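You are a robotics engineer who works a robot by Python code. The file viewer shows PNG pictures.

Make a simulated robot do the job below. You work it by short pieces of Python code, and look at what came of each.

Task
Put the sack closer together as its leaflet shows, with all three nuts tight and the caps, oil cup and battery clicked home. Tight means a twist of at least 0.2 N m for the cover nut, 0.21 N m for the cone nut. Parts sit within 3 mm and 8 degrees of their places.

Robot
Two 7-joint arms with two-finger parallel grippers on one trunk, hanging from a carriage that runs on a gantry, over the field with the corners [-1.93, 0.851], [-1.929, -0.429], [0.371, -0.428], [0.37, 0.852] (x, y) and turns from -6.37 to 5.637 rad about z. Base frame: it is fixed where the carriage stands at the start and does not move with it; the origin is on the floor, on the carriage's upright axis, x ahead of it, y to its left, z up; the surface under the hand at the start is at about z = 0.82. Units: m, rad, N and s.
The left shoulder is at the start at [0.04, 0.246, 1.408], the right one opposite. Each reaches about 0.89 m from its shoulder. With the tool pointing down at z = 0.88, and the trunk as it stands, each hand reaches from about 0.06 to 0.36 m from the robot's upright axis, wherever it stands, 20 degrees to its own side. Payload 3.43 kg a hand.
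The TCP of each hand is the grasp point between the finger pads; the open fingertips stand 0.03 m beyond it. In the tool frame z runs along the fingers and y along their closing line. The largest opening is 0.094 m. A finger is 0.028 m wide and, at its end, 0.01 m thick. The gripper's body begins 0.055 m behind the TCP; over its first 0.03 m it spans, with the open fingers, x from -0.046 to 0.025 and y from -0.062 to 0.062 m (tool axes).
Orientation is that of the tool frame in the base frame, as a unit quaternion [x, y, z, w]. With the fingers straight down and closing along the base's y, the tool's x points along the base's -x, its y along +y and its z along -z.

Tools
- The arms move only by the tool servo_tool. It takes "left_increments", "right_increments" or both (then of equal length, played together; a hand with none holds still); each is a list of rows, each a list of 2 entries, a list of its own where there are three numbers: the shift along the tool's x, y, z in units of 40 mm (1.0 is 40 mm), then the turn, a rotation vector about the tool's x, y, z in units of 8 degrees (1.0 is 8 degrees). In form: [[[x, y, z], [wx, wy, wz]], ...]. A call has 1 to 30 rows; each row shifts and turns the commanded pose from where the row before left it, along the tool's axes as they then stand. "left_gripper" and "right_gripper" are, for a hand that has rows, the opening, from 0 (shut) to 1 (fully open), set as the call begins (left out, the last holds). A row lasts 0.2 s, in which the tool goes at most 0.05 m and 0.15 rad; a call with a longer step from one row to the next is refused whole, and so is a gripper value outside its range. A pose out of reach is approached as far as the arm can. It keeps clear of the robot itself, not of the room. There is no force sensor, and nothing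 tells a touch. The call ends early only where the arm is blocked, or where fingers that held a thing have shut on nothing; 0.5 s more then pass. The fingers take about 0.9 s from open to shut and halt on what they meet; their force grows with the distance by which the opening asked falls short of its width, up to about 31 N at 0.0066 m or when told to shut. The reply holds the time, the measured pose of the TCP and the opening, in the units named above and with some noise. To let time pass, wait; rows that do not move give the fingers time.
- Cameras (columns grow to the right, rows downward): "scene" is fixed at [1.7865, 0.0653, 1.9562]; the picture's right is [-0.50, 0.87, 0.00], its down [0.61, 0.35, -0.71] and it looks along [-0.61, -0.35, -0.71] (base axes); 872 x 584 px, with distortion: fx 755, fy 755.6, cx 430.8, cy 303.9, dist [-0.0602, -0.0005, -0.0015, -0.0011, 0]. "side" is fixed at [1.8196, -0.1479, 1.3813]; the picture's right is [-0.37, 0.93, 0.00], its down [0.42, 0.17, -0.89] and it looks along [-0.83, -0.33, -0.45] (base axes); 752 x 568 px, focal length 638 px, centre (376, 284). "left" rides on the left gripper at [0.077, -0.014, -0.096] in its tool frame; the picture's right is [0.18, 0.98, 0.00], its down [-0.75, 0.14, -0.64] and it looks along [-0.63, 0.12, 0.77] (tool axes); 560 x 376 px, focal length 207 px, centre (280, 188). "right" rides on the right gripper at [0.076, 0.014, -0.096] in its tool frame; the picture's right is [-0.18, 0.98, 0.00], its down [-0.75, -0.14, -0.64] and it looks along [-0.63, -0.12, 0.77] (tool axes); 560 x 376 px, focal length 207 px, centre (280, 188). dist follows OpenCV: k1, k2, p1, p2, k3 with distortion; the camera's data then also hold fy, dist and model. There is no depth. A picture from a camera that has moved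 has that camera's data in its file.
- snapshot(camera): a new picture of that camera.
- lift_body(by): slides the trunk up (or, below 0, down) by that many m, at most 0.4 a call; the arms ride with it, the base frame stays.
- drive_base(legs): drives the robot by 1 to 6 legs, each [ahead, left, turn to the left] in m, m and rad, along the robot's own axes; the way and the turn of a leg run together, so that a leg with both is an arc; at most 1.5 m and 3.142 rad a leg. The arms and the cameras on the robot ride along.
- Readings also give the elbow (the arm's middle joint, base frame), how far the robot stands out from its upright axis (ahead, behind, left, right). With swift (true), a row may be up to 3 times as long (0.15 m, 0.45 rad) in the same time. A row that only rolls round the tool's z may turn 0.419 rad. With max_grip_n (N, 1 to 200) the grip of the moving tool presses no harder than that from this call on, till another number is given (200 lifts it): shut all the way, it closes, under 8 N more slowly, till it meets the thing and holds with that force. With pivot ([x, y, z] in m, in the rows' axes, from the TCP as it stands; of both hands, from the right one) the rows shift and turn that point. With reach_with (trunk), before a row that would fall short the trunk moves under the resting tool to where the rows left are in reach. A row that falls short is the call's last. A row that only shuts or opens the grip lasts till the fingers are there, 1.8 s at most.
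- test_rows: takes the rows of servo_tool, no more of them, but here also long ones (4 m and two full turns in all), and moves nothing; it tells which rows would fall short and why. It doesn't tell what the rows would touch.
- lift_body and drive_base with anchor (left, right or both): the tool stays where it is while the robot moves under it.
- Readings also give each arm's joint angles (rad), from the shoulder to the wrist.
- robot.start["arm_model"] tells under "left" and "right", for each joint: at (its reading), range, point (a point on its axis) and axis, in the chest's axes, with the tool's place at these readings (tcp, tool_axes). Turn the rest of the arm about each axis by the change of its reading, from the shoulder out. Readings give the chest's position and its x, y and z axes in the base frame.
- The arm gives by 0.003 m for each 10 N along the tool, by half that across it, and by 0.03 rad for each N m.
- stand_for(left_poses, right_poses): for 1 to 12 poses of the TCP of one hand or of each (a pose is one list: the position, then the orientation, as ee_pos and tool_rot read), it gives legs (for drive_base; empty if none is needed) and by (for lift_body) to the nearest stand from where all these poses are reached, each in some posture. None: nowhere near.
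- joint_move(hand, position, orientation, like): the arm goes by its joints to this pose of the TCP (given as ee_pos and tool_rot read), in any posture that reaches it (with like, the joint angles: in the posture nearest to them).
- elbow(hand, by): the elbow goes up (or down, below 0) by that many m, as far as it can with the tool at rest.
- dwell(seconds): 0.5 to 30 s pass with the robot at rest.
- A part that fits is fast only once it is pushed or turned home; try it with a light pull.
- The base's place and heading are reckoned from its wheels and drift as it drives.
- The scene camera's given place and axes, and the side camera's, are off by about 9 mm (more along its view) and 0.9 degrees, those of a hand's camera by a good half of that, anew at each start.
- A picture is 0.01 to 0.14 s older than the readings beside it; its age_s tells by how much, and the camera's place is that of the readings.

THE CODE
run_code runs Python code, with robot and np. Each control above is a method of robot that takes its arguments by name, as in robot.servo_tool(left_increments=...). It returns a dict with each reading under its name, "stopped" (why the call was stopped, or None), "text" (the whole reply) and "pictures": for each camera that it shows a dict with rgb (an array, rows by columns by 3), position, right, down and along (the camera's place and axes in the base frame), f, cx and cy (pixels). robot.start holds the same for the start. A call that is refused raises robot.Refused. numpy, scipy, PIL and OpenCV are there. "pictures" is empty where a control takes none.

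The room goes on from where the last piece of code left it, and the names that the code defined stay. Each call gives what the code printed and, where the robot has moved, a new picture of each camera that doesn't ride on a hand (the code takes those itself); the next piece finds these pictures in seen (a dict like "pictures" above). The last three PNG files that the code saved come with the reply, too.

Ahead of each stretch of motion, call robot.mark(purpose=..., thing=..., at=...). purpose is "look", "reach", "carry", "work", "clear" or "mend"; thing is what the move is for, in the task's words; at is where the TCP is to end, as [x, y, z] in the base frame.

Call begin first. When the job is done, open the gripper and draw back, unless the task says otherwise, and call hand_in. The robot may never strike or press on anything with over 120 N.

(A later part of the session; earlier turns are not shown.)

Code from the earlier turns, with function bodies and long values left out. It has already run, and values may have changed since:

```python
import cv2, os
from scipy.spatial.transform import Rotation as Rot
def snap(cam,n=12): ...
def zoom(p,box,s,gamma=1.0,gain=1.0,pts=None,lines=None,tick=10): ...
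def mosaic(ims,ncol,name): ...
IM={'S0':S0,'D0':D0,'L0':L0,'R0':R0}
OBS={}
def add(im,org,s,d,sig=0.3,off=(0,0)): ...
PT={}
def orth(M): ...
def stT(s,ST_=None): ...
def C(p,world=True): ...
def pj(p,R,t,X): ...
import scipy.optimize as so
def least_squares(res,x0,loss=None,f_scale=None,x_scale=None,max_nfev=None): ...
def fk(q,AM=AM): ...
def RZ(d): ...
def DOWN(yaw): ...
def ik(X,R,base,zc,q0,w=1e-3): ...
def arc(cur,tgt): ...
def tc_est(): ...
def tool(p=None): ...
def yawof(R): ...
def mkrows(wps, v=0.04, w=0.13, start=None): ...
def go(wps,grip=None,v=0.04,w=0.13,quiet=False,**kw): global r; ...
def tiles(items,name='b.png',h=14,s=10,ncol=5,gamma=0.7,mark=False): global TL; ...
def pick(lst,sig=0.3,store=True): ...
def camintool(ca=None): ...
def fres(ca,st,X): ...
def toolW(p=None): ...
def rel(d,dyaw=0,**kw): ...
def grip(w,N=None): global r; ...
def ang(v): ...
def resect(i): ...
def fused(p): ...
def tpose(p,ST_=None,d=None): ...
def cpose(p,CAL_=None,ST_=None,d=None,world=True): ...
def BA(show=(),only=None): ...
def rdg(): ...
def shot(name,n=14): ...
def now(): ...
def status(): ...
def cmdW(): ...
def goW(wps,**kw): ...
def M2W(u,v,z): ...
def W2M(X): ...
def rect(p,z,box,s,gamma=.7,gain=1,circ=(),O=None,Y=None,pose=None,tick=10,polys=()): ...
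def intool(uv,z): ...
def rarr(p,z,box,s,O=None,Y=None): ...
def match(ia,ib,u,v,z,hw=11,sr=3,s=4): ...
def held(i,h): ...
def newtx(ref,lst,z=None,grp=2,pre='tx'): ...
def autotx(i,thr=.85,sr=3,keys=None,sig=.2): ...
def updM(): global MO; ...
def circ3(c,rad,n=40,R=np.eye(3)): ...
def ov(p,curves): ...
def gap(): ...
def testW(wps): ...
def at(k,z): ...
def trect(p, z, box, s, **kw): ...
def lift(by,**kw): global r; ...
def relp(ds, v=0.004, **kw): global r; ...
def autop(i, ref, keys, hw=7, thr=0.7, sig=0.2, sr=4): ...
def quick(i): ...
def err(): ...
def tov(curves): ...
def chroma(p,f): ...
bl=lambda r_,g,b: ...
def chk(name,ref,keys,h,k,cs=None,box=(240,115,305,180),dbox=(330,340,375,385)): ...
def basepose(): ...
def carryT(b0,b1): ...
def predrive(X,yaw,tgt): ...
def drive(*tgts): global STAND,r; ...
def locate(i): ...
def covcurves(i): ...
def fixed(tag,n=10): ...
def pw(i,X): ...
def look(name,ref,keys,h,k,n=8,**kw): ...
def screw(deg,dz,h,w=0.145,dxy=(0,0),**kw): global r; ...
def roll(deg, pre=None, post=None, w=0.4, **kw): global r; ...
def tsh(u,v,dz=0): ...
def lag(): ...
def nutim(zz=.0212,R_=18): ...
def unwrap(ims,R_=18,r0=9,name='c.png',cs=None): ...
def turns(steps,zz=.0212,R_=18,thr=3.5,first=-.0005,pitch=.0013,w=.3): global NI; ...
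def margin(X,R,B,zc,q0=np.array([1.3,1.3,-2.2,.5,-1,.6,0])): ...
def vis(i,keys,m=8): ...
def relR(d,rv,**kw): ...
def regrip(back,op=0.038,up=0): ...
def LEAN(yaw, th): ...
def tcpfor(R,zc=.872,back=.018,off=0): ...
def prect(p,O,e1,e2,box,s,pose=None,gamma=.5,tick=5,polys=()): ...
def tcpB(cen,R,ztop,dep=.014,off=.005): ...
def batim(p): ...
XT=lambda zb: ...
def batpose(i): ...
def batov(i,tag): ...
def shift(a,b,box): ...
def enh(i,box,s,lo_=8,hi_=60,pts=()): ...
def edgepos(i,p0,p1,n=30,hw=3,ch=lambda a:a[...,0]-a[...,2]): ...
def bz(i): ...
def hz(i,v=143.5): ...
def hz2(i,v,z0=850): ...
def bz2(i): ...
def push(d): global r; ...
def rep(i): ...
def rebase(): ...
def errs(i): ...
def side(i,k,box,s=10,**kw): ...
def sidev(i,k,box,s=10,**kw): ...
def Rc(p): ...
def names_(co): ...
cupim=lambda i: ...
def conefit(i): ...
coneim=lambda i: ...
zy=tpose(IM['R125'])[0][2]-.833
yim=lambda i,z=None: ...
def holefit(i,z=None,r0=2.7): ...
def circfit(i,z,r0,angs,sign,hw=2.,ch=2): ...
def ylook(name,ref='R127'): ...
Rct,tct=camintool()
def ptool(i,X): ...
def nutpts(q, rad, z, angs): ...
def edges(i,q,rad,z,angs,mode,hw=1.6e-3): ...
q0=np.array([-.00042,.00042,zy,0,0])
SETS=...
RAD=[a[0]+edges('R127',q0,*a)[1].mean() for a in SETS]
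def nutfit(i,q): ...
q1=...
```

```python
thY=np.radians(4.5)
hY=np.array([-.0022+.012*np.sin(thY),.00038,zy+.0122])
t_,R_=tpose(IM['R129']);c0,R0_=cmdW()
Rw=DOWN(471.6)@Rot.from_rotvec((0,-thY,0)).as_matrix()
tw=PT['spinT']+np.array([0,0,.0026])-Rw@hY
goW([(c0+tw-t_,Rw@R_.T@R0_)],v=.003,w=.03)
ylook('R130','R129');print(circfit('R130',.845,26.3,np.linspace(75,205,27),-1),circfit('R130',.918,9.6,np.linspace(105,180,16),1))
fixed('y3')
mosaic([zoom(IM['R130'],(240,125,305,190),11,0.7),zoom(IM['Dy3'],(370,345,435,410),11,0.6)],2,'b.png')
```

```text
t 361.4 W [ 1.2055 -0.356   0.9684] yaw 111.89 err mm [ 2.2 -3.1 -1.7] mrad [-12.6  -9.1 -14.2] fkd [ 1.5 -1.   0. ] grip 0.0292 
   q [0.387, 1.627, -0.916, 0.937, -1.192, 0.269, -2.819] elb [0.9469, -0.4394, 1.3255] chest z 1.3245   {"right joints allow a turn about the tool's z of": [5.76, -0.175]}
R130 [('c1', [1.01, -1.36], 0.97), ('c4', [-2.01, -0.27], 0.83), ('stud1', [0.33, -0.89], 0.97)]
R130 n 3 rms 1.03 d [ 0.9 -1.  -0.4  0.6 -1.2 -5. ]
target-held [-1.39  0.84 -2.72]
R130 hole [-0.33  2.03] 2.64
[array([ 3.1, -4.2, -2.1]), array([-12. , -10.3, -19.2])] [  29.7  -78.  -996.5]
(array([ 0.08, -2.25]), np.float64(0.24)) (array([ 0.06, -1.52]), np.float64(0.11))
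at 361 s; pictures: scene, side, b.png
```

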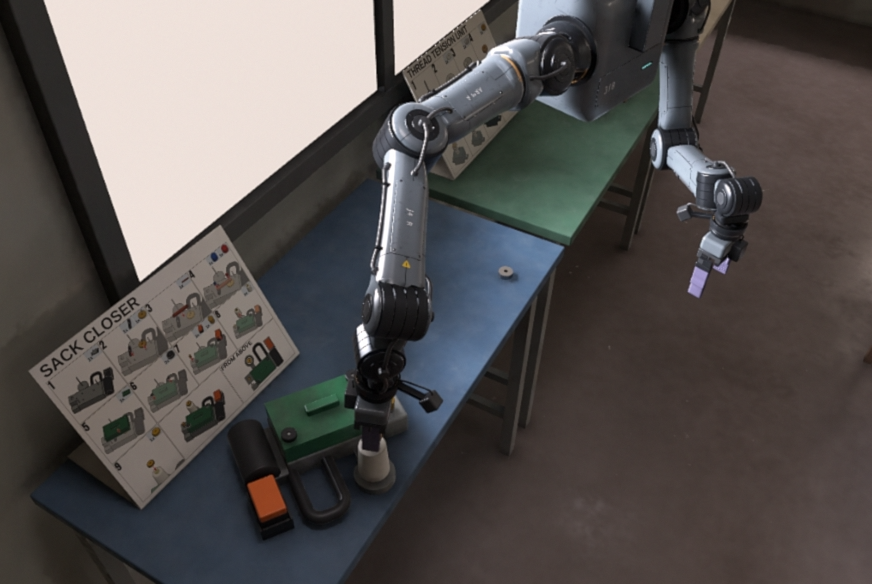

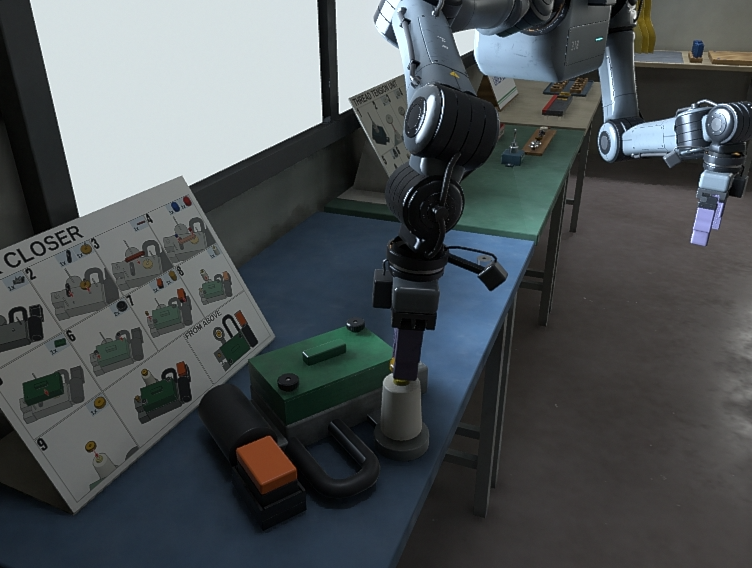

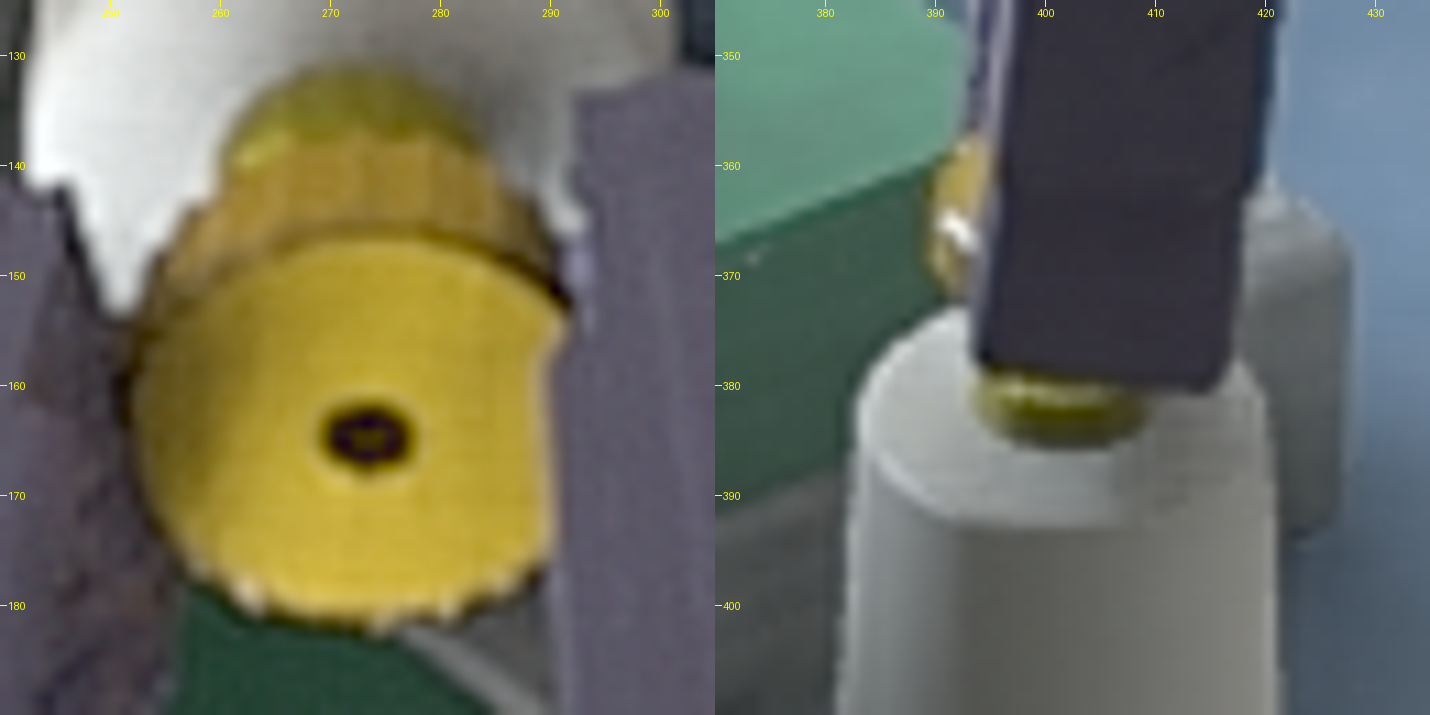

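```python
REFc=(circfit('R126',.845,26.3,np.linspace(75,205,27),-1)[0],circfit('R126',.918,9.6,np.linspace(105,180,16),1)[0])
def yest(i):
    a=circfit(i,.845,26.3,np.linspace(75,205,27),-1)[0]-REFc[0];b=circfit(i,.918,9.6,np.linspace(105,180,16),1)[0]-REFc[1]
    d=(PT['spinT']-held(i,hY))*1e3;print(i,'by rim',(d[:2]+a).round(2),'by core',(d[:2]+b).round(2),'z',d[2].round(2))
def ylook(name,ref='R130'):
    look(name,ref,['c1','stud1'],hY,'spinT');holefit(name)
    print([(a*1e3).round(1) for a in errs(name)], (tpose(IM[name])[1][:,2]*1e3).round(1));yest(name)
del OBS[('R130','c4')];quick('R130');yest('R130')
relp([(-.0002,.0002,-.0038)],v=.002)
ylook('R131')
fixed('y4')
mosaic([zoom(IM['R131'],(240,125,305,190),11,0.7),zoom(IM['Dy4'],(370,345,435,410),11,0.6)],2,'b.png')
print(shift('Dy3','Dy4',(385,290,440,345)))
```

```text
R130 n 2 rms 0.26 d [-0.   0.5 -0.6  0.7 -0.4 -1.2]
R130 by rim [-0.22 -0.46] by core [-0.17 -0.  ] z -2.48
t 362.1 W [ 1.2055 -0.3562  0.9648] yaw 111.87 err mm [ 2.5 -3.5 -1.5] mrad [-12.1  -9.4 -14.6] fkd [ 2.  -1.1  0.4] grip 0.0292 
   q [0.386, 1.62, -0.918, 0.93, -1.187, 0.267, -2.82] elb [0.9473, -0.4366, 1.3241] chest z 1.3245   {"right joints allow a turn about the tool's z of": [5.76, -0.175]}
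R131 [('c1', [0.93, -1.66], 0.99), ('stud1', [0.99, -1.76], 0.99)]
R131 n 2 rms 0.27 d [-0.2  0.6 -0.7  0.7 -0.4 -1.6]
target-held [-0.38 -0.6   1.14]
R131 hole [-0.33  2.04] 2.62
[array([ 2.3, -2.9, -2.2]), array([-11.4,  -9.8, -16.2])] [  29.5  -77.3 -996.6]
R131 by rim [-0.09 -0.51] by core [-0.15 -0.11] z 1.14
(array([-0.18,  2.9 ], dtype=float32), 0.995)
at 362 s; pictures: scene, side, b.png
```

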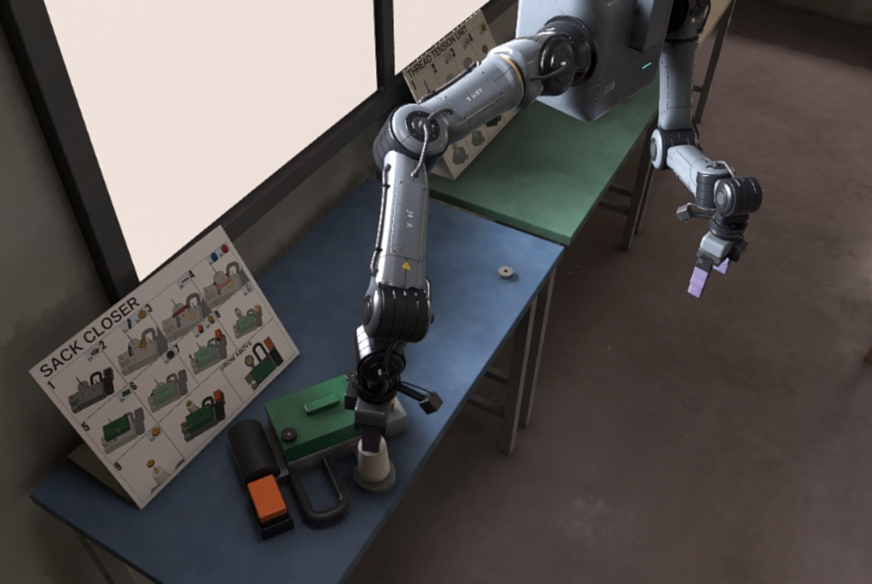

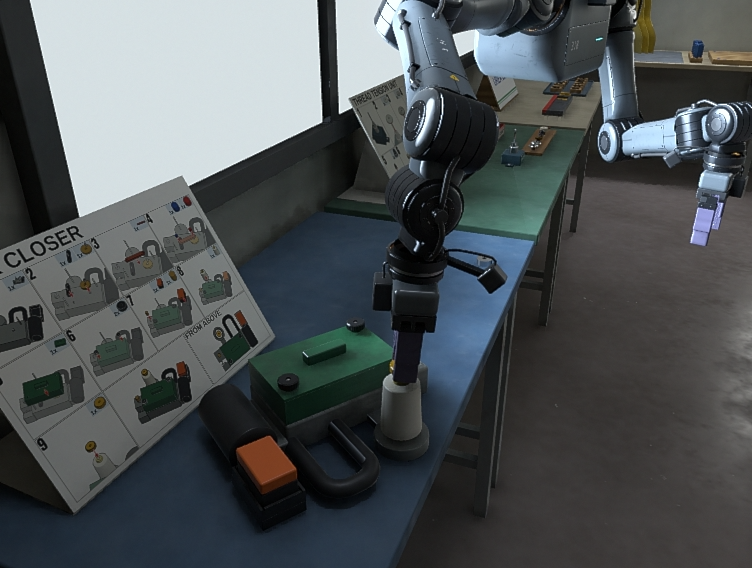

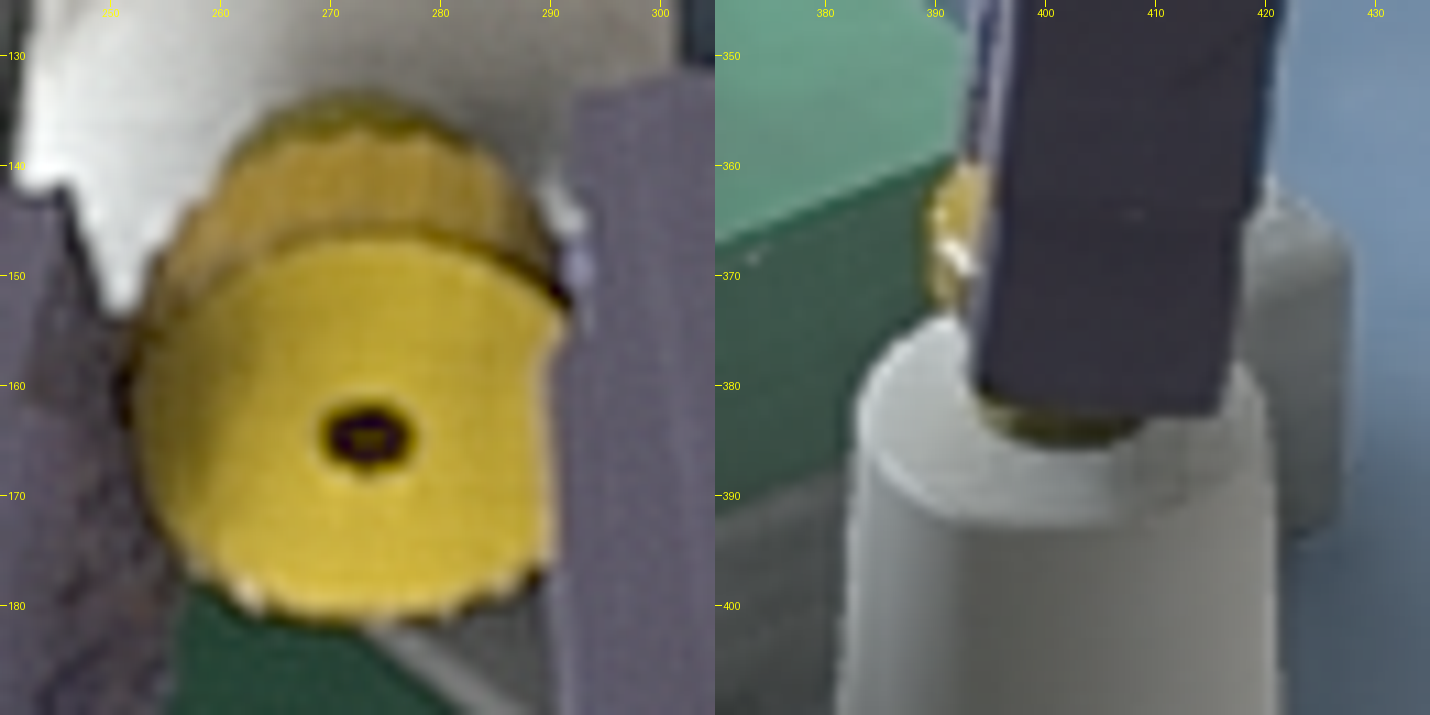

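```python
relp([(0,0,-.003)],v=.002)
ylook('R132','R131')
fixed('y5')
mosaic([zoom(IM['R132'],(240,125,305,190),11,0.7),zoom(IM['Dy5'],(370,345,435,410),11,0.6)],2,'b.png')
print(shift('Dy4','Dy5',(385,290,440,345)))
```

```text
t 363.2 W [ 1.2052 -0.3567  0.9625] yaw 111.81 err mm [ 2.1 -4.1 -0.8] mrad [-12.6 -10.1 -15.6] fkd [ 1.5 -0.8 -0.4] grip 0.0291 
   q [0.382, 1.618, -0.922, 0.93, -1.178, 0.271, -2.815] elb [0.9452, -0.4372, 1.322] chest z 1.3246   {"right joints allow a turn about the tool's z of": [5.76, -0.175]}
R132 [('c1', [1.02, -2.96], 1.0), ('stud1', [0.98, -2.94], 0.99)]
R132 n 2 rms 0.36 d [-0.   0.8 -1.   1.  -0.7 -1.6]
target-held [-0.23 -0.23  3.76]
R132 hole [-0.27  2.01] 2.63
[array([ 2.1, -3.3, -1.8]), array([-11.6, -10.8, -17.2])] [  30.4  -77.5 -996.5]
R132 by rim [ 0.25 -0.02] by core [0.07 0.17] z 3.76
(array([-0.58,  2.06], dtype=float32), 0.996)
at 363 s; pictures: scene, side, b.png
```

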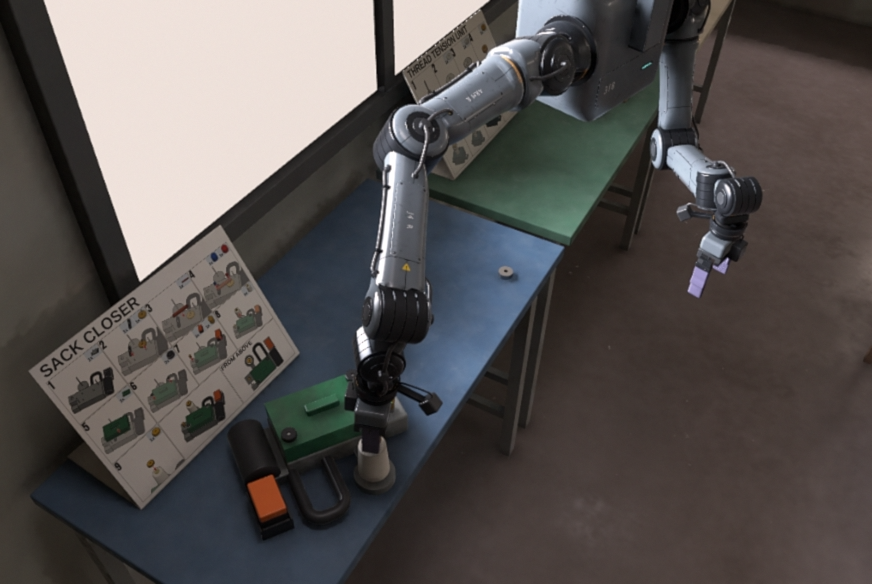

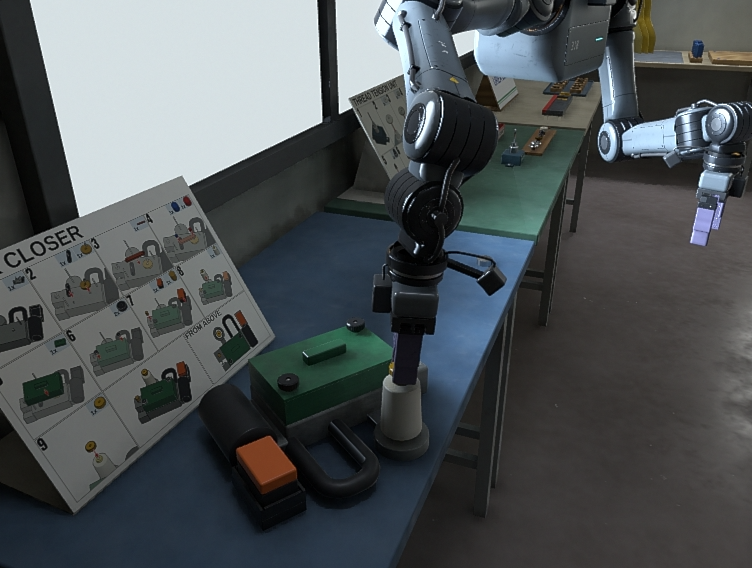

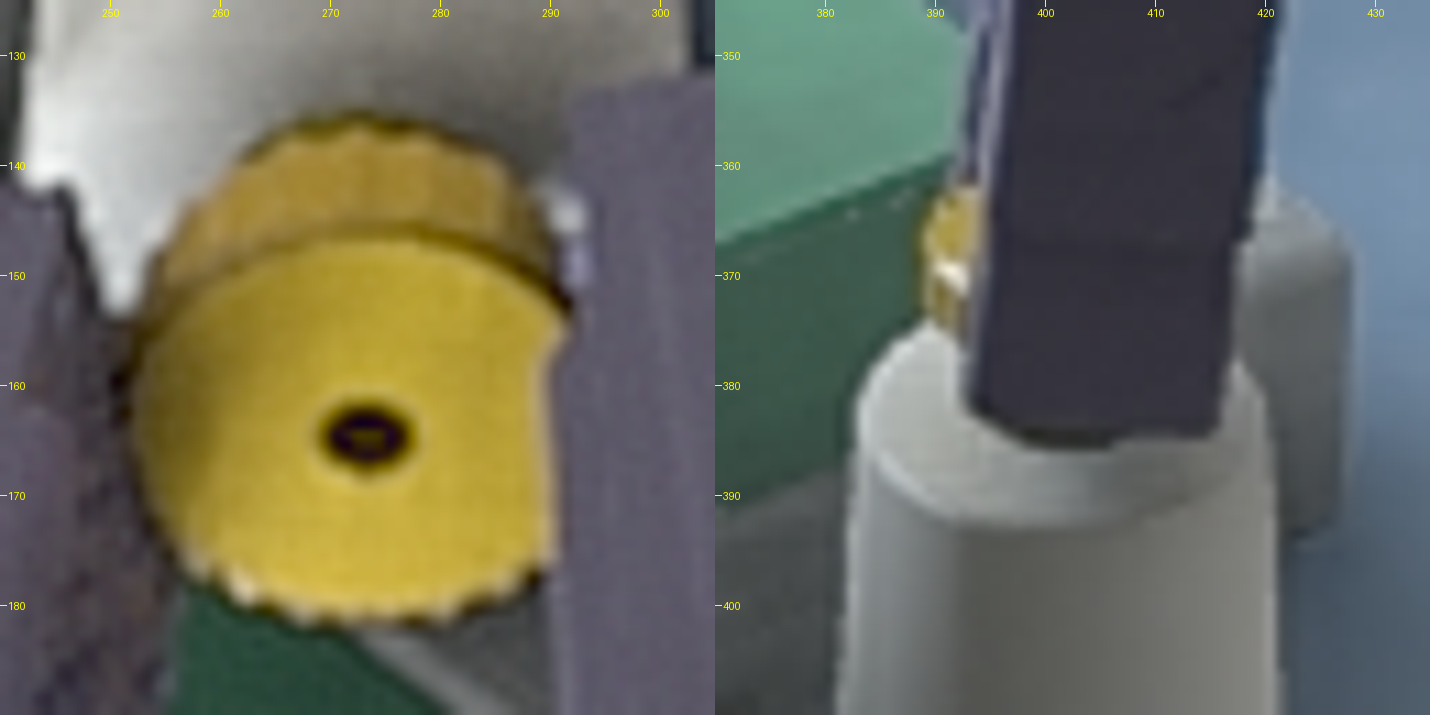

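```python
t_,R_=tpose(IM['R132']);c0,R0_=cmdW()
zb=held('R132',hY)[2];print(zb)
robot.mark(purpose='mend',thing='cone nut',at=[1.207,-0.359,0.960])
grip(.038)
hY=np.array([-.0003,.0004,.031]);zy=.019
Rw=DOWN(472);tw=at('spinT',zb)-Rw@hY
goW([(c0+tw-t_,Rw@R_.T@R0_)],v=.003,w=.04)
ylook('R133','R129')
fixed('y6')
mosaic([yim('R133'),zoom(IM['Dy6'],(375,350,425,400),10,0.6)],2,'b.png');lag()
```

```text
0.9288304093901398
t 364.0 W [ 1.2066 -0.3561  0.9621] yaw 111.83 err mm [ 3.5 -3.5 -1.2] mrad [-11.7 -11.1 -15.1] fkd [ 1.6 -1.4  0.6] grip 0.0381 
   q [0.384, 1.613, -0.916, 0.92, -1.185, 0.265, -2.824] elb [0.9478, -0.4355, 1.3226] chest z 1.3245   {"right joints allow a turn about the tool's z of": [5.76, -0.175]}
t 365.2 W [ 1.2062 -0.3592  0.9596] yaw 112.07 err mm [ 2.1 -2.9 -2. ] mrad [ -7.4  -9.5 -16.4] fkd [ 1.2 -1.3  1.1] grip 0.0381 
   q [0.363, 1.644, -0.988, 0.929, -1.084, 0.419, -2.801] elb [0.9492, -0.4454, 1.3247] chest z 1.3245   {"right joints allow a turn about the tool's z of": [5.76, -0.175]}
R133 [('c1', [-0.1, 0.28], 0.98), ('stud1', [-0.25, 0.39], 0.99)]
R133 n 2 rms 0.07 d [ 0.1  0.2 -0.2  0.2 -0.2 -0.2]
target-held [ 0.02 -0.72  4.26]
R133 hole [-0.21  0.86] 2.74
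[array([ 2.1, -2.7, -2.3]), array([ -7.1,  -9.7, -16.6])] [    0.2     4.9 -1000. ]
R133 by rim [ 0.36 -0.45] by core [0.22 0.41] z 4.26
   lag cam/ee/fk [-16.  -16.7 -16.6]
at 365 s; pictures: scene, side, b.png
```

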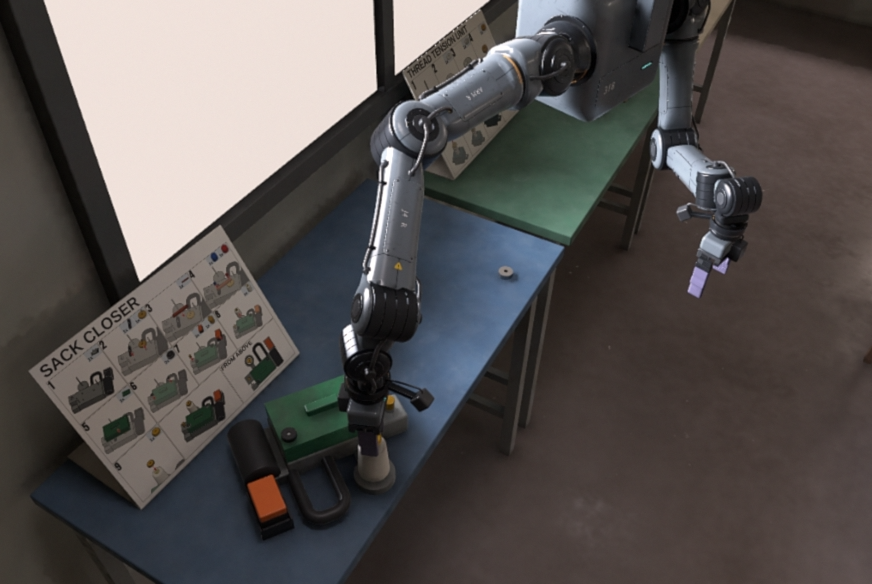

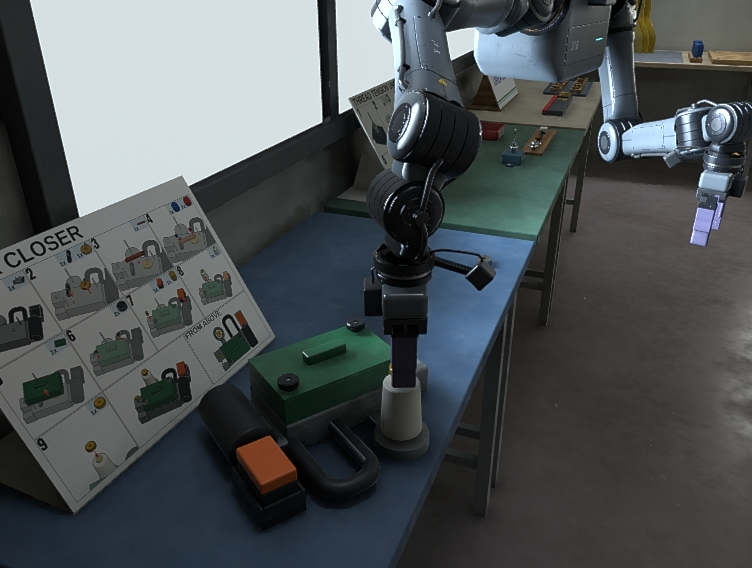

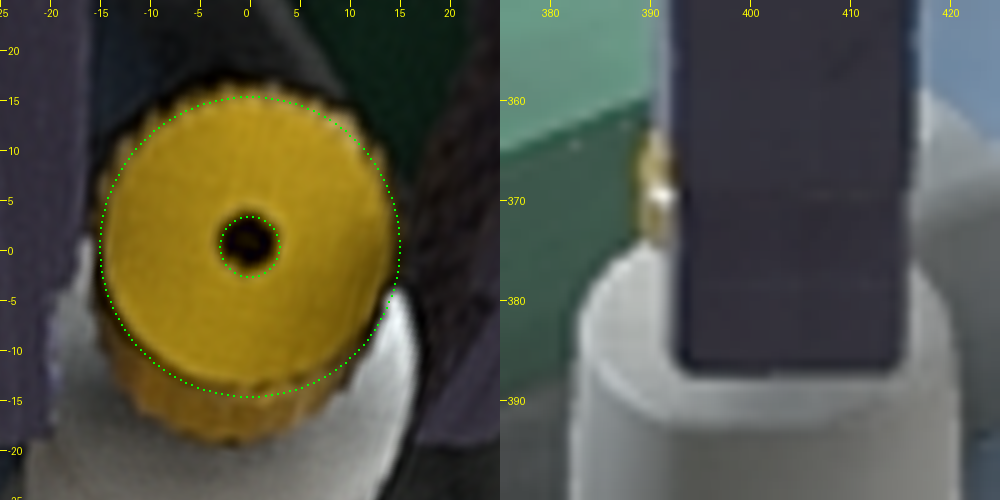

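```python
robot.mark(purpose='work',thing='cone nut',at=[1.207,-0.359,0.956])
grip(0);shot('x',6);holefit('x');i0=yim('x');lag()
roll(320,pre=(0.0001,-.0003,-.0012));lag()
shot('R134');holefit('R134');print(((PT['spinT']-held('R134',hY))*1e3).round(2))
fixed('y7')
for bx in [(250,340,340,425),(230,430,310,520),(372,440,432,462)]: print(shift('Dy6','Dy7',bx))
mosaic([i0,yim('R134'),zoom(IM['Dy7'],(375,350,425,400),10,0.6)],3,'b.png')
```

```text
t 366.0 W [ 1.2057 -0.3593  0.9613] yaw 112.07 err mm [ 1.6 -2.9 -0.4] mrad [ -8.   -9.1 -16.4] fkd [ 2.7 -1.5 -0.1] grip 0.0289 
   q [0.363, 1.646, -0.988, 0.93, -1.084, 0.419, -2.801] elb [0.9435, -0.4435, 1.3287] chest z 1.3245   {"right joints allow a turn about the tool's z of": [5.76, -0.175]}
x hole [-0.28  0.81] 2.72
   lag cam/ee/fk [-16.  -16.7 -16.5]
t 369.8 W [ 1.2057 -0.3604  0.9593] yaw 151.78 err mm [ 1.5 -3.8 -1.1] mrad [-12.5  -6.  -21.4] fkd [ 1.6 -0.1  1.1] grip 0.0287 
   q [0.665, 1.621, -1.225, 0.894, -1.143, 0.374, 2.737] elb [0.9486, -0.441, 1.3218] chest z 1.3246   {"right joints allow a turn about the tool's z of": [0.175, -5.76]}
   lag cam/ee/fk [-20.6 -21.1 -22.7]
R134 hole [-0.24  0.77] 2.85
[0.7  0.48 4.26]
(array([-0.01, -0.02], dtype=float32), 1.0)
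(array([0.  , 0.03], dtype=float32), 1.0)
(array([0.19, 0.07], dtype=float32), 0.995)
at 370 s; pictures: scene, side, b.png
```

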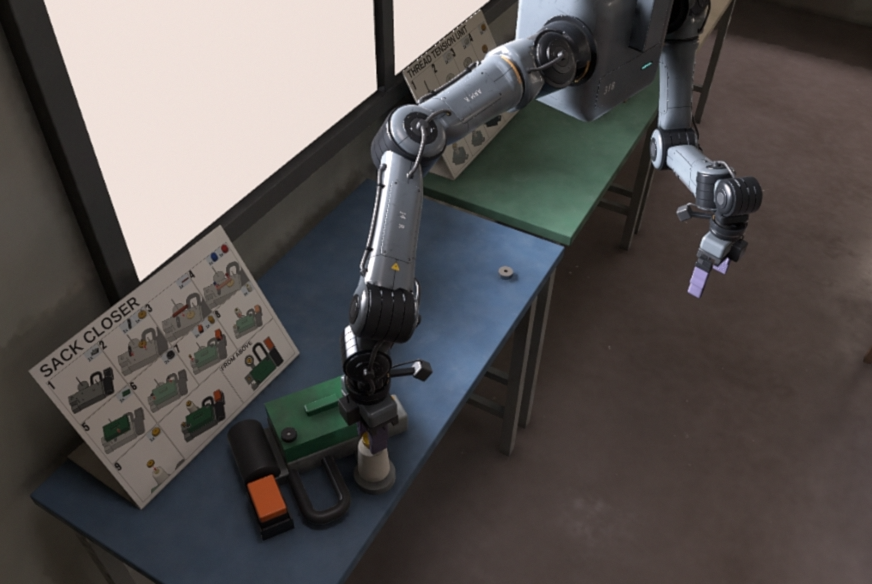

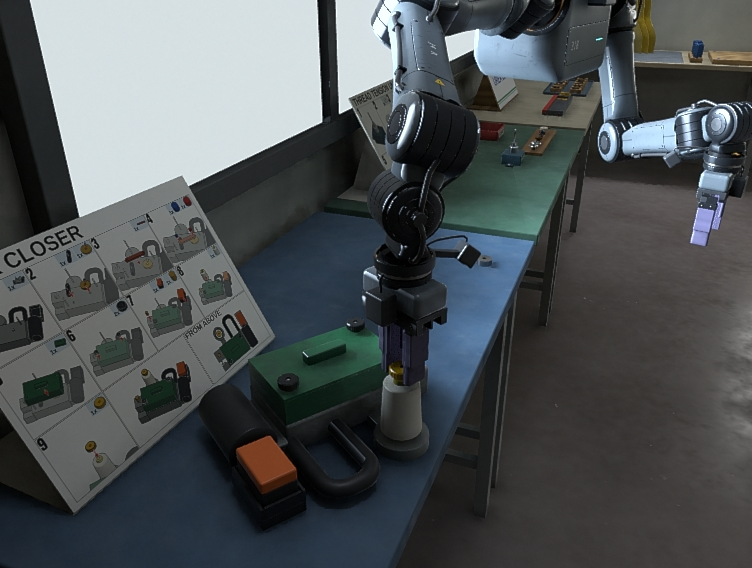

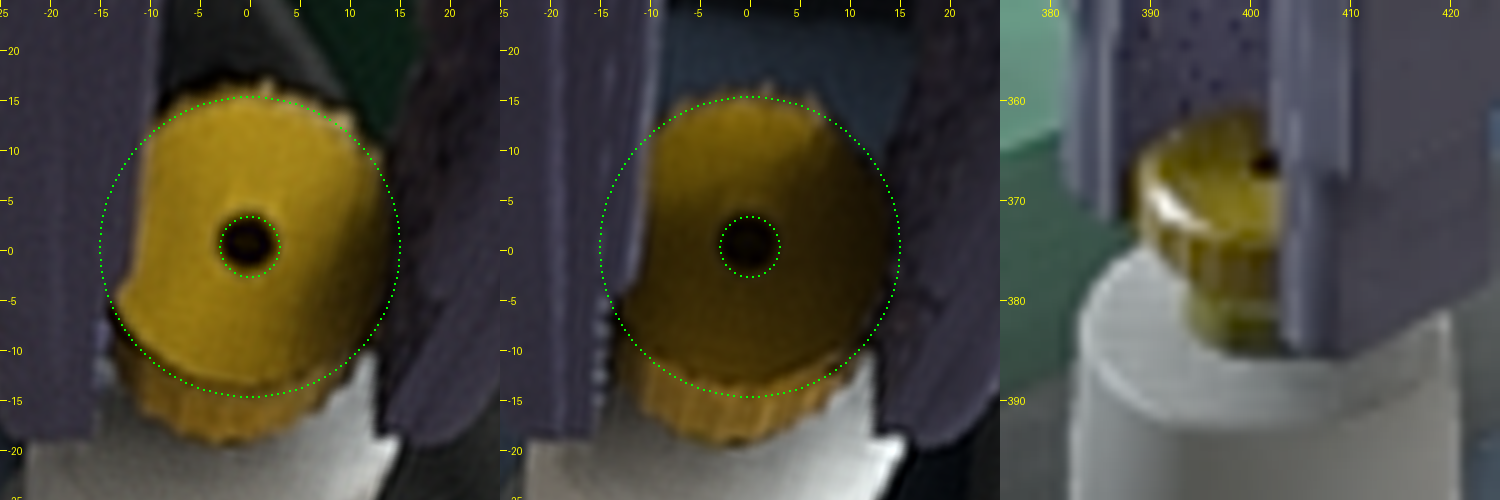

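```python
regrip(315,op=.039);shot('x',6);holefit('x');i0=yim('x');lag()
roll(315,pre=(0,0,-.0012));lag()
shot('R135');holefit('R135');print(((PT['spinT']-held('R135',hY))*1e3).round(2))
fixed('y8')
for bx in [(250,340,340,425),(372,440,432,462),(389,360,403,377),(375,300,435,355)]: print(shift('Dy7','Dy8',bx))
mosaic([i0,yim('R135'),zoom(IM['Dy7'],(375,350,425,400),10,0.6),zoom(IM['Dy8'],(375,350,425,400),10,0.6)],2,'b.png')
```

```text
t 370.6 W [ 1.2074 -0.3598  0.9593] yaw 152.17 err mm [ 3.1 -3.2 -1.1] mrad [ -8.9 -12.3 -14.7] fkd [ 0.9 -0.3  0.4] grip 0.0388 
   q [0.661, 1.628, -1.232, 0.909, -1.122, 0.377, 2.745] elb [0.9428, -0.4411, 1.3234] chest z 1.3245   {"right joints allow a turn about the tool's z of": [0.175, -5.76]}
t 374.0 W [ 1.2053 -0.3592  0.9582] yaw 107.28 err mm [ 1.  -2.6 -2.2] mrad [-13.9  -7.8 -12.7] fkd [0.6 1.3 0. ] grip 0.0388 
   q [0.265, 1.648, -0.908, 0.93, -1.075, 0.429, -2.709] elb [0.9459, -0.4404, 1.3281] chest z 1.3223   {"right joints allow a turn about the tool's z of": [5.76, -1.571]}
t 374.7 W [ 1.2053 -0.3589  0.958 ] yaw 107.33 err mm [ 1.  -2.3 -2.5] mrad [-12.9  -7.5 -11.9] fkd [-0.   2.  -0.4] grip 0.0287 
   q [0.265, 1.646, -0.906, 0.929, -1.077, 0.429, -2.71] elb [0.9459, -0.4404, 1.3281] chest z 1.3223   {"right joints allow a turn about the tool's z of": [5.76, -1.571]}
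x hole [-0.05  0.98] 2.76
   lag cam/ee/fk [-10.9 -12.6 -12.3]
t 378.6 W [ 1.2056 -0.3589  0.9573] yaw 152.05 err mm [ 1.4 -2.2 -1.9] mrad [-14.8  -7.6 -16.6] fkd [-0.9  2.8 -0.9] grip 0.0286 
   q [0.63, 1.621, -1.196, 0.899, -1.136, 0.375, 2.738] elb [0.946, -0.4415, 1.3215] chest z 1.3222   {"right joints allow a turn about the tool's z of": [0.175, -6.283]}
   lag cam/ee/fk [-16.9 -17.2 -15.8]
R135 hole [-0.05  0.95] 2.96
[ 0.74 -1.01  6.32]
(array([ 0.03, -0.01], dtype=float32), 1.0)
(array([0.03, 0.05], dtype=float32), 1.0)
(array([-0.02,  0.7 ], dtype=float32), 0.992)
(array([-0.41,  1.95], dtype=float32), 0.985)
at 379 s; pictures: scene, side, b.png
```

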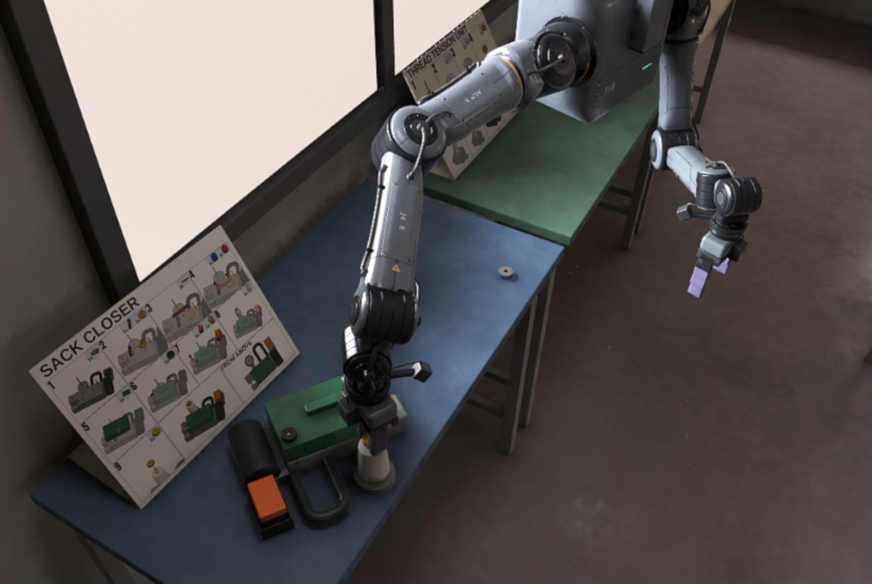

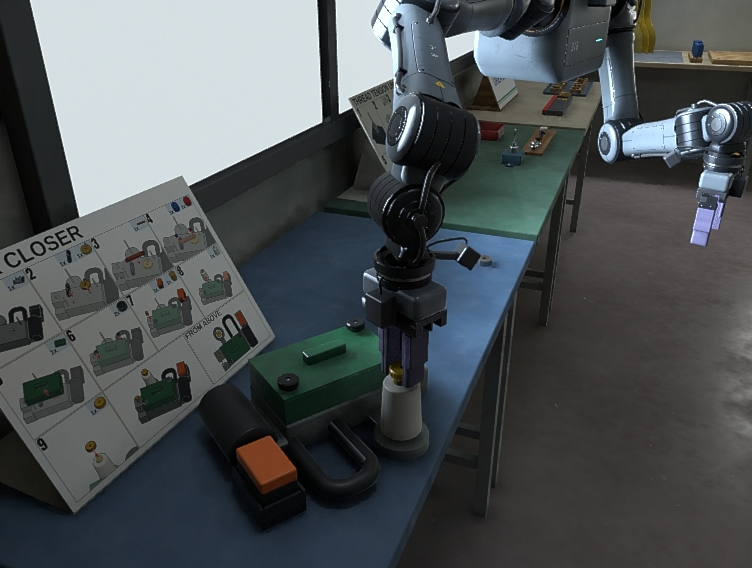

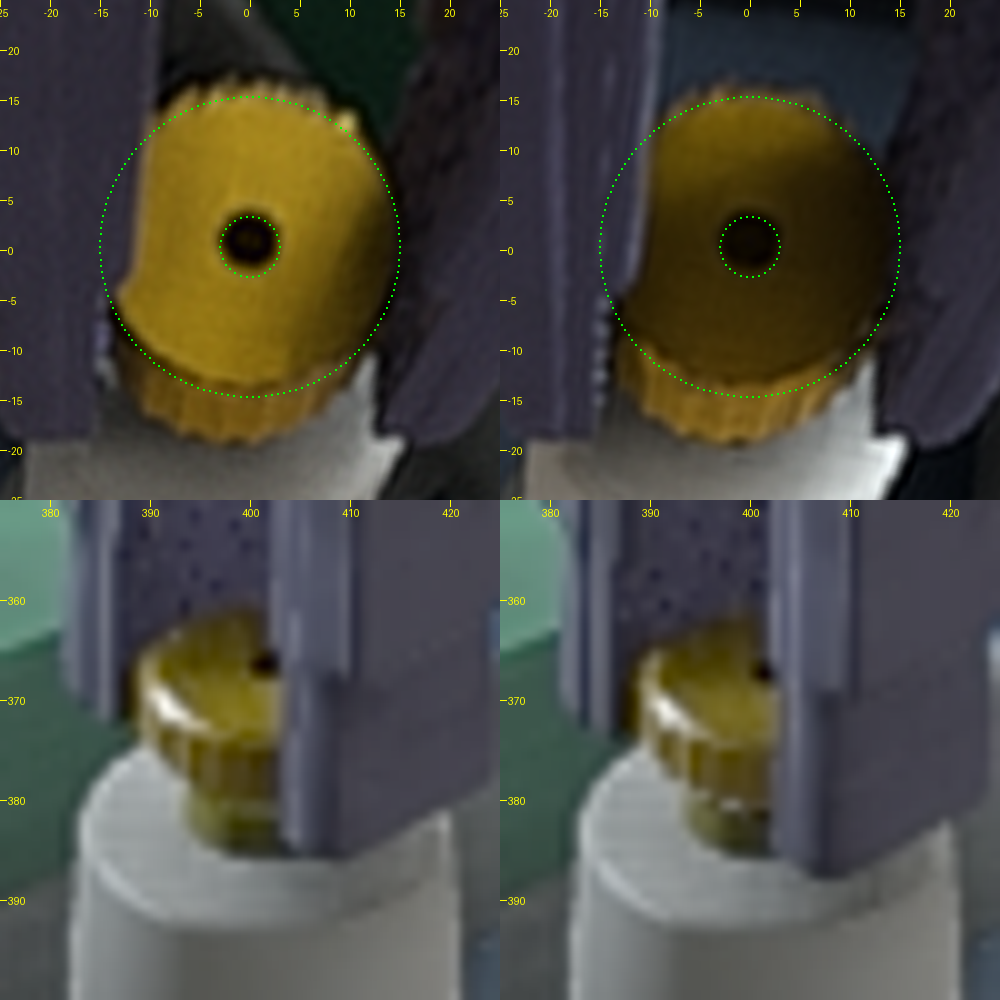

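```python
regrip(315,op=.039);shot('x',6);holefit('x');i0=yim('x');lag()
roll(315,pre=(0,0,-.0011));lag()
shot('R136');holefit('R136');print(((PT['spinT']-held('R136',hY))*1e3).round(2))
fixed('y9')
for bx in [(250,340,340,425),(372,440,432,462),(389,360,403,377),(375,300,435,355)]: print(shift('Dy8','Dy9',bx))
mosaic([i0,yim('R136'),zoom(IM['Dy8'],(375,350,425,400),10,0.6),zoom(IM['Dy9'],(375,350,425,400),10,0.6)],2,'b.png')
```

```text
t 379.4 W [ 1.2054 -0.3595  0.9588] yaw 152.01 err mm [ 1.1 -2.9 -0.4] mrad [-14.5  -8.6 -17.4] fkd [-0.   1.8 -0.7] grip 0.0387 
   q [0.63, 1.625, -1.196, 0.901, -1.138, 0.375, 2.738] elb [0.9475, -0.4394, 1.3227] chest z 1.3223   {"right joints allow a turn about the tool's z of": [0.175, -6.283]}
t 382.9 W [ 1.2062 -0.3592  0.9576] yaw 107.14 err mm [ 2.  -2.6 -1.6] mrad [ -9.2  -7.4 -15.2] fkd [-0.3  2.4 -0.6] grip 0.0387 
   q [0.344, 1.641, -0.97, 0.922, -1.084, 0.421, -2.719] elb [0.9459, -0.4429, 1.3275] chest z 1.3219   {"right joints allow a turn about the tool's z of": [5.76, -1.571]}
t 383.6 W [ 1.2061 -0.3594  0.9576] yaw 107.11 err mm [ 1.9 -2.8 -1.6] mrad [ -9.1  -7.7 -15.6] fkd [-0.5  1.7 -0.6] grip 0.0288 
   q [0.344, 1.642, -0.972, 0.923, -1.084, 0.422, -2.717] elb [0.9459, -0.4429, 1.3275] chest z 1.3219   {"right joints allow a turn about the tool's z of": [5.76, -1.571]}
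x hole [-0.05  0.5 ] 2.77
   lag cam/ee/fk [-15.  -15.4 -16.4]
t 387.2 W [ 1.2064 -0.3599  0.9565] yaw 152.27 err mm [ 2.2 -3.3 -1.6] mrad [-12.7  -8.8 -12.8] fkd [-0.6  2.7 -0.4] grip 0.0288 
   q [0.649, 1.62, -1.215, 0.894, -1.136, 0.375, 2.73] elb [0.9475, -0.439, 1.3203] chest z 1.3219   {"right joints allow a turn about the tool's z of": [0.175, -6.283]}
   lag cam/ee/fk [-11.8 -14.8 -12.1]
R136 hole [-0.01  0.57] 2.96
[-0.08 -0.05  7.06]
(array([-0., -0.], dtype=float32), 1.0)
(array([ 0.02, -0.01], dtype=float32), 1.0)
(array([-0.19,  0.33], dtype=float32), 0.962)
(array([-0.36,  0.85], dtype=float32), 0.988)
at 387 s; pictures: scene, side, b.png
```

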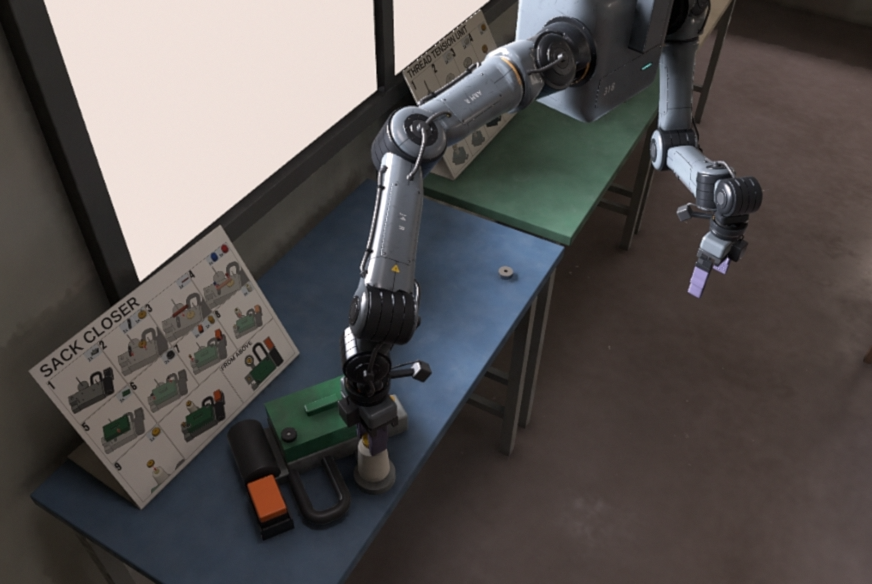

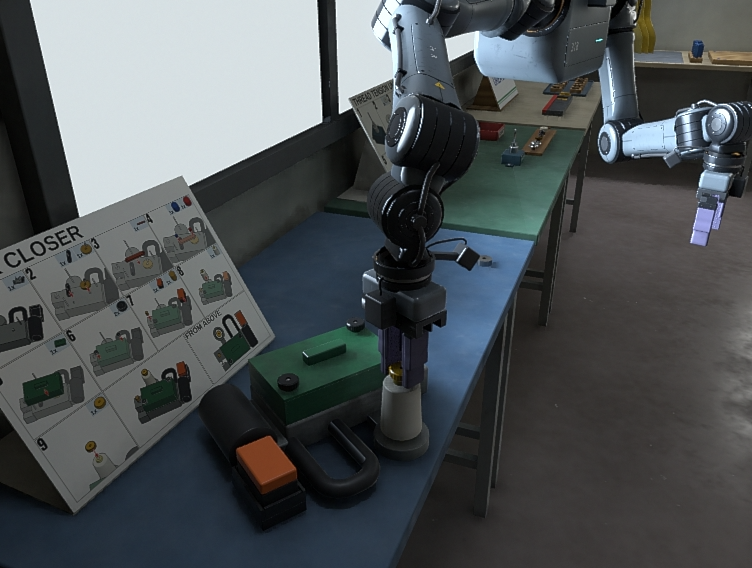

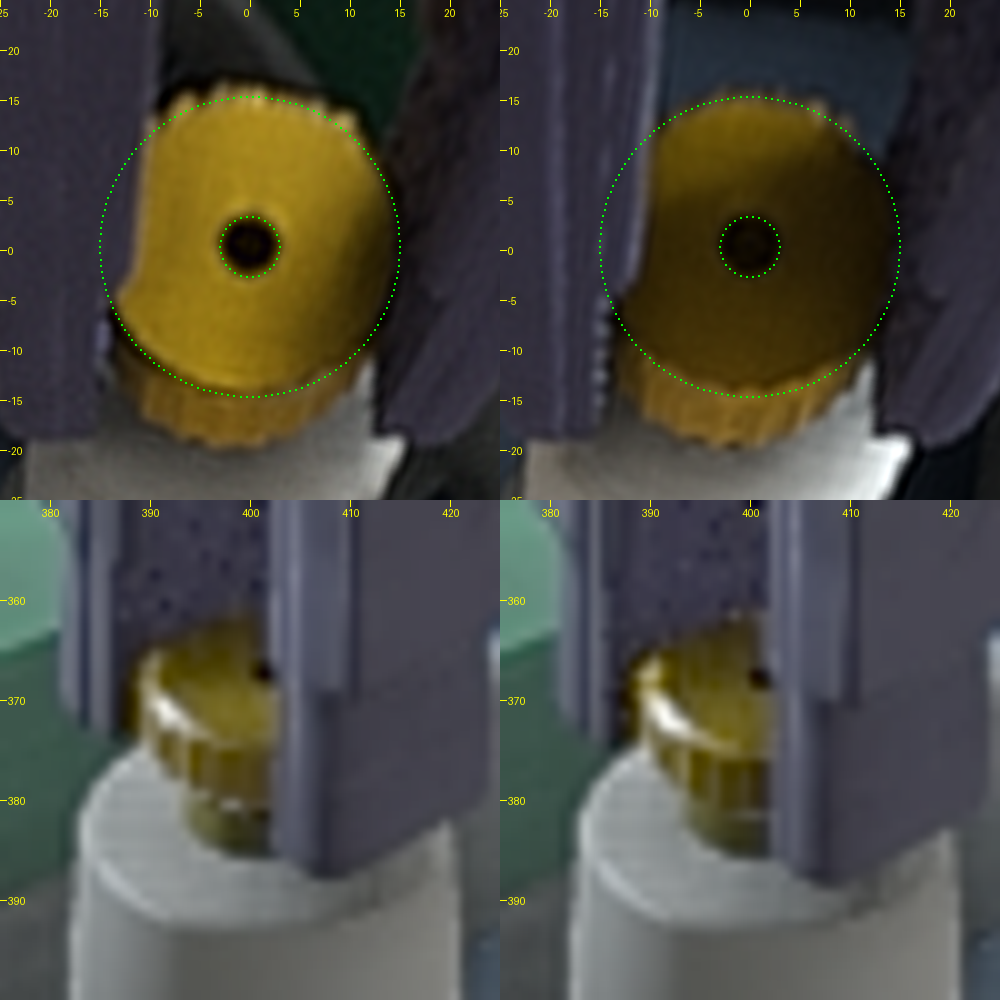

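```python
regrip(315,op=.039)
turns([200,115],zz=zy,R_=21,thr=-7.5,first=0,pitch=.0012,w=.4)
shot('R137');holefit('R137');print(((PT['spinT']-held('R137',hY))*1e3).round(2))
fixed('y10')
for bx in [(250,340,340,425),(372,440,432,462),(389,360,403,377),(375,300,435,355)]: print(shift('Dy9','Dy10',bx))
mosaic([zoom(IM['Dy9'],(375,350,425,400),10,0.6),zoom(IM['Dy10'],(375,350,425,400),10,0.6)],2,'a.png')
```

```text
t 387.9 W [ 1.2064 -0.3599  0.9565] yaw 152.27 err mm [ 2.2 -3.3 -1.6] mrad [-12.7  -8.8 -12.9] fkd [-0.8  2.7 -0.4] grip 0.0384 
   q [0.649, 1.62, -1.215, 0.894, -1.136, 0.375, 2.73] elb [0.9475, -0.439, 1.3203] chest z 1.3219   {"right joints allow a turn about the tool's z of": [0.175, -6.283]}
t 391.3 W [ 1.2055 -0.3599  0.9566] yaw 107.26 err mm [ 1.3 -3.2 -1.5] mrad [ -9.9  -7.5 -13. ] fkd [-1.1  2.6 -0.8] grip 0.0384 
   q [0.286, 1.644, -0.929, 0.929, -1.073, 0.429, -2.709] elb [0.9466, -0.4357, 1.3275] chest z 1.3225   {"right joints allow a turn about the tool's z of": [5.76, -1.571]}
t 392.1 W [ 1.2059 -0.359   0.957 ] yaw 107.20 err mm [ 1.6 -2.3 -1.2] mrad [-10.9  -6.6 -14.1] fkd [-0.6  2.2 -0.8] grip 0.0288 
   q [0.286, 1.637, -0.916, 0.916, -1.086, 0.424, -2.721] elb [0.9466, -0.4409, 1.3243] chest z 1.3226   {"right joints allow a turn about the tool's z of": [5.76, -1.571]}
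   lag cam/ee/fk [-13.4 -15.4 -13.7]
t 394.7 W [ 1.2067 -0.36    0.9566] yaw 267.07 err mm [ 2.5 -3.3 -0.9] mrad [-15.5 -14.4 -16.4] fkd [-0.5  1.   0.1] grip 0.0288 
   q [0.529, 1.632, -1.124, 0.916, -1.107, 0.387, 0.754] elb [0.9467, -0.4449, 1.3226] chest z 1.3225   {"right joints allow a turn about the tool's z of": [2.269, -5.061]}
   lag cam/ee/fk [-17.1 -15.5 -16.6]
t 396.6 W [ 1.2056 -0.3593  0.9561] yaw 152.05 err mm [ 1.4 -2.7 -1. ] mrad [-14.5  -8.1 -16.7] fkd [-0.1  3.1 -0.1] grip 0.0288 
   q [0.613, 1.62, -1.185, 0.899, -1.131, 0.377, 2.742] elb [0.9454, -0.444, 1.3216] chest z 1.3225   {"right joints allow a turn about the tool's z of": [0.175, -6.283]}
   lag cam/ee/fk [-16.3 -17.2 -16.8]
turned 315 None
R137 hole [-0.1   0.71] 2.97
[ 0.71 -0.57  7.53]
(array([-0.01,  0.  ], dtype=float32), 1.0)
(array([ 0.01, -0.01], dtype=float32), 1.0)
(array([0.37, 0.84], dtype=float32), 0.966)
(array([ 0.57, -0.02], dtype=float32), 0.996)
at 397 s; pictures: scene, side, b.png, c.png, a.png
```

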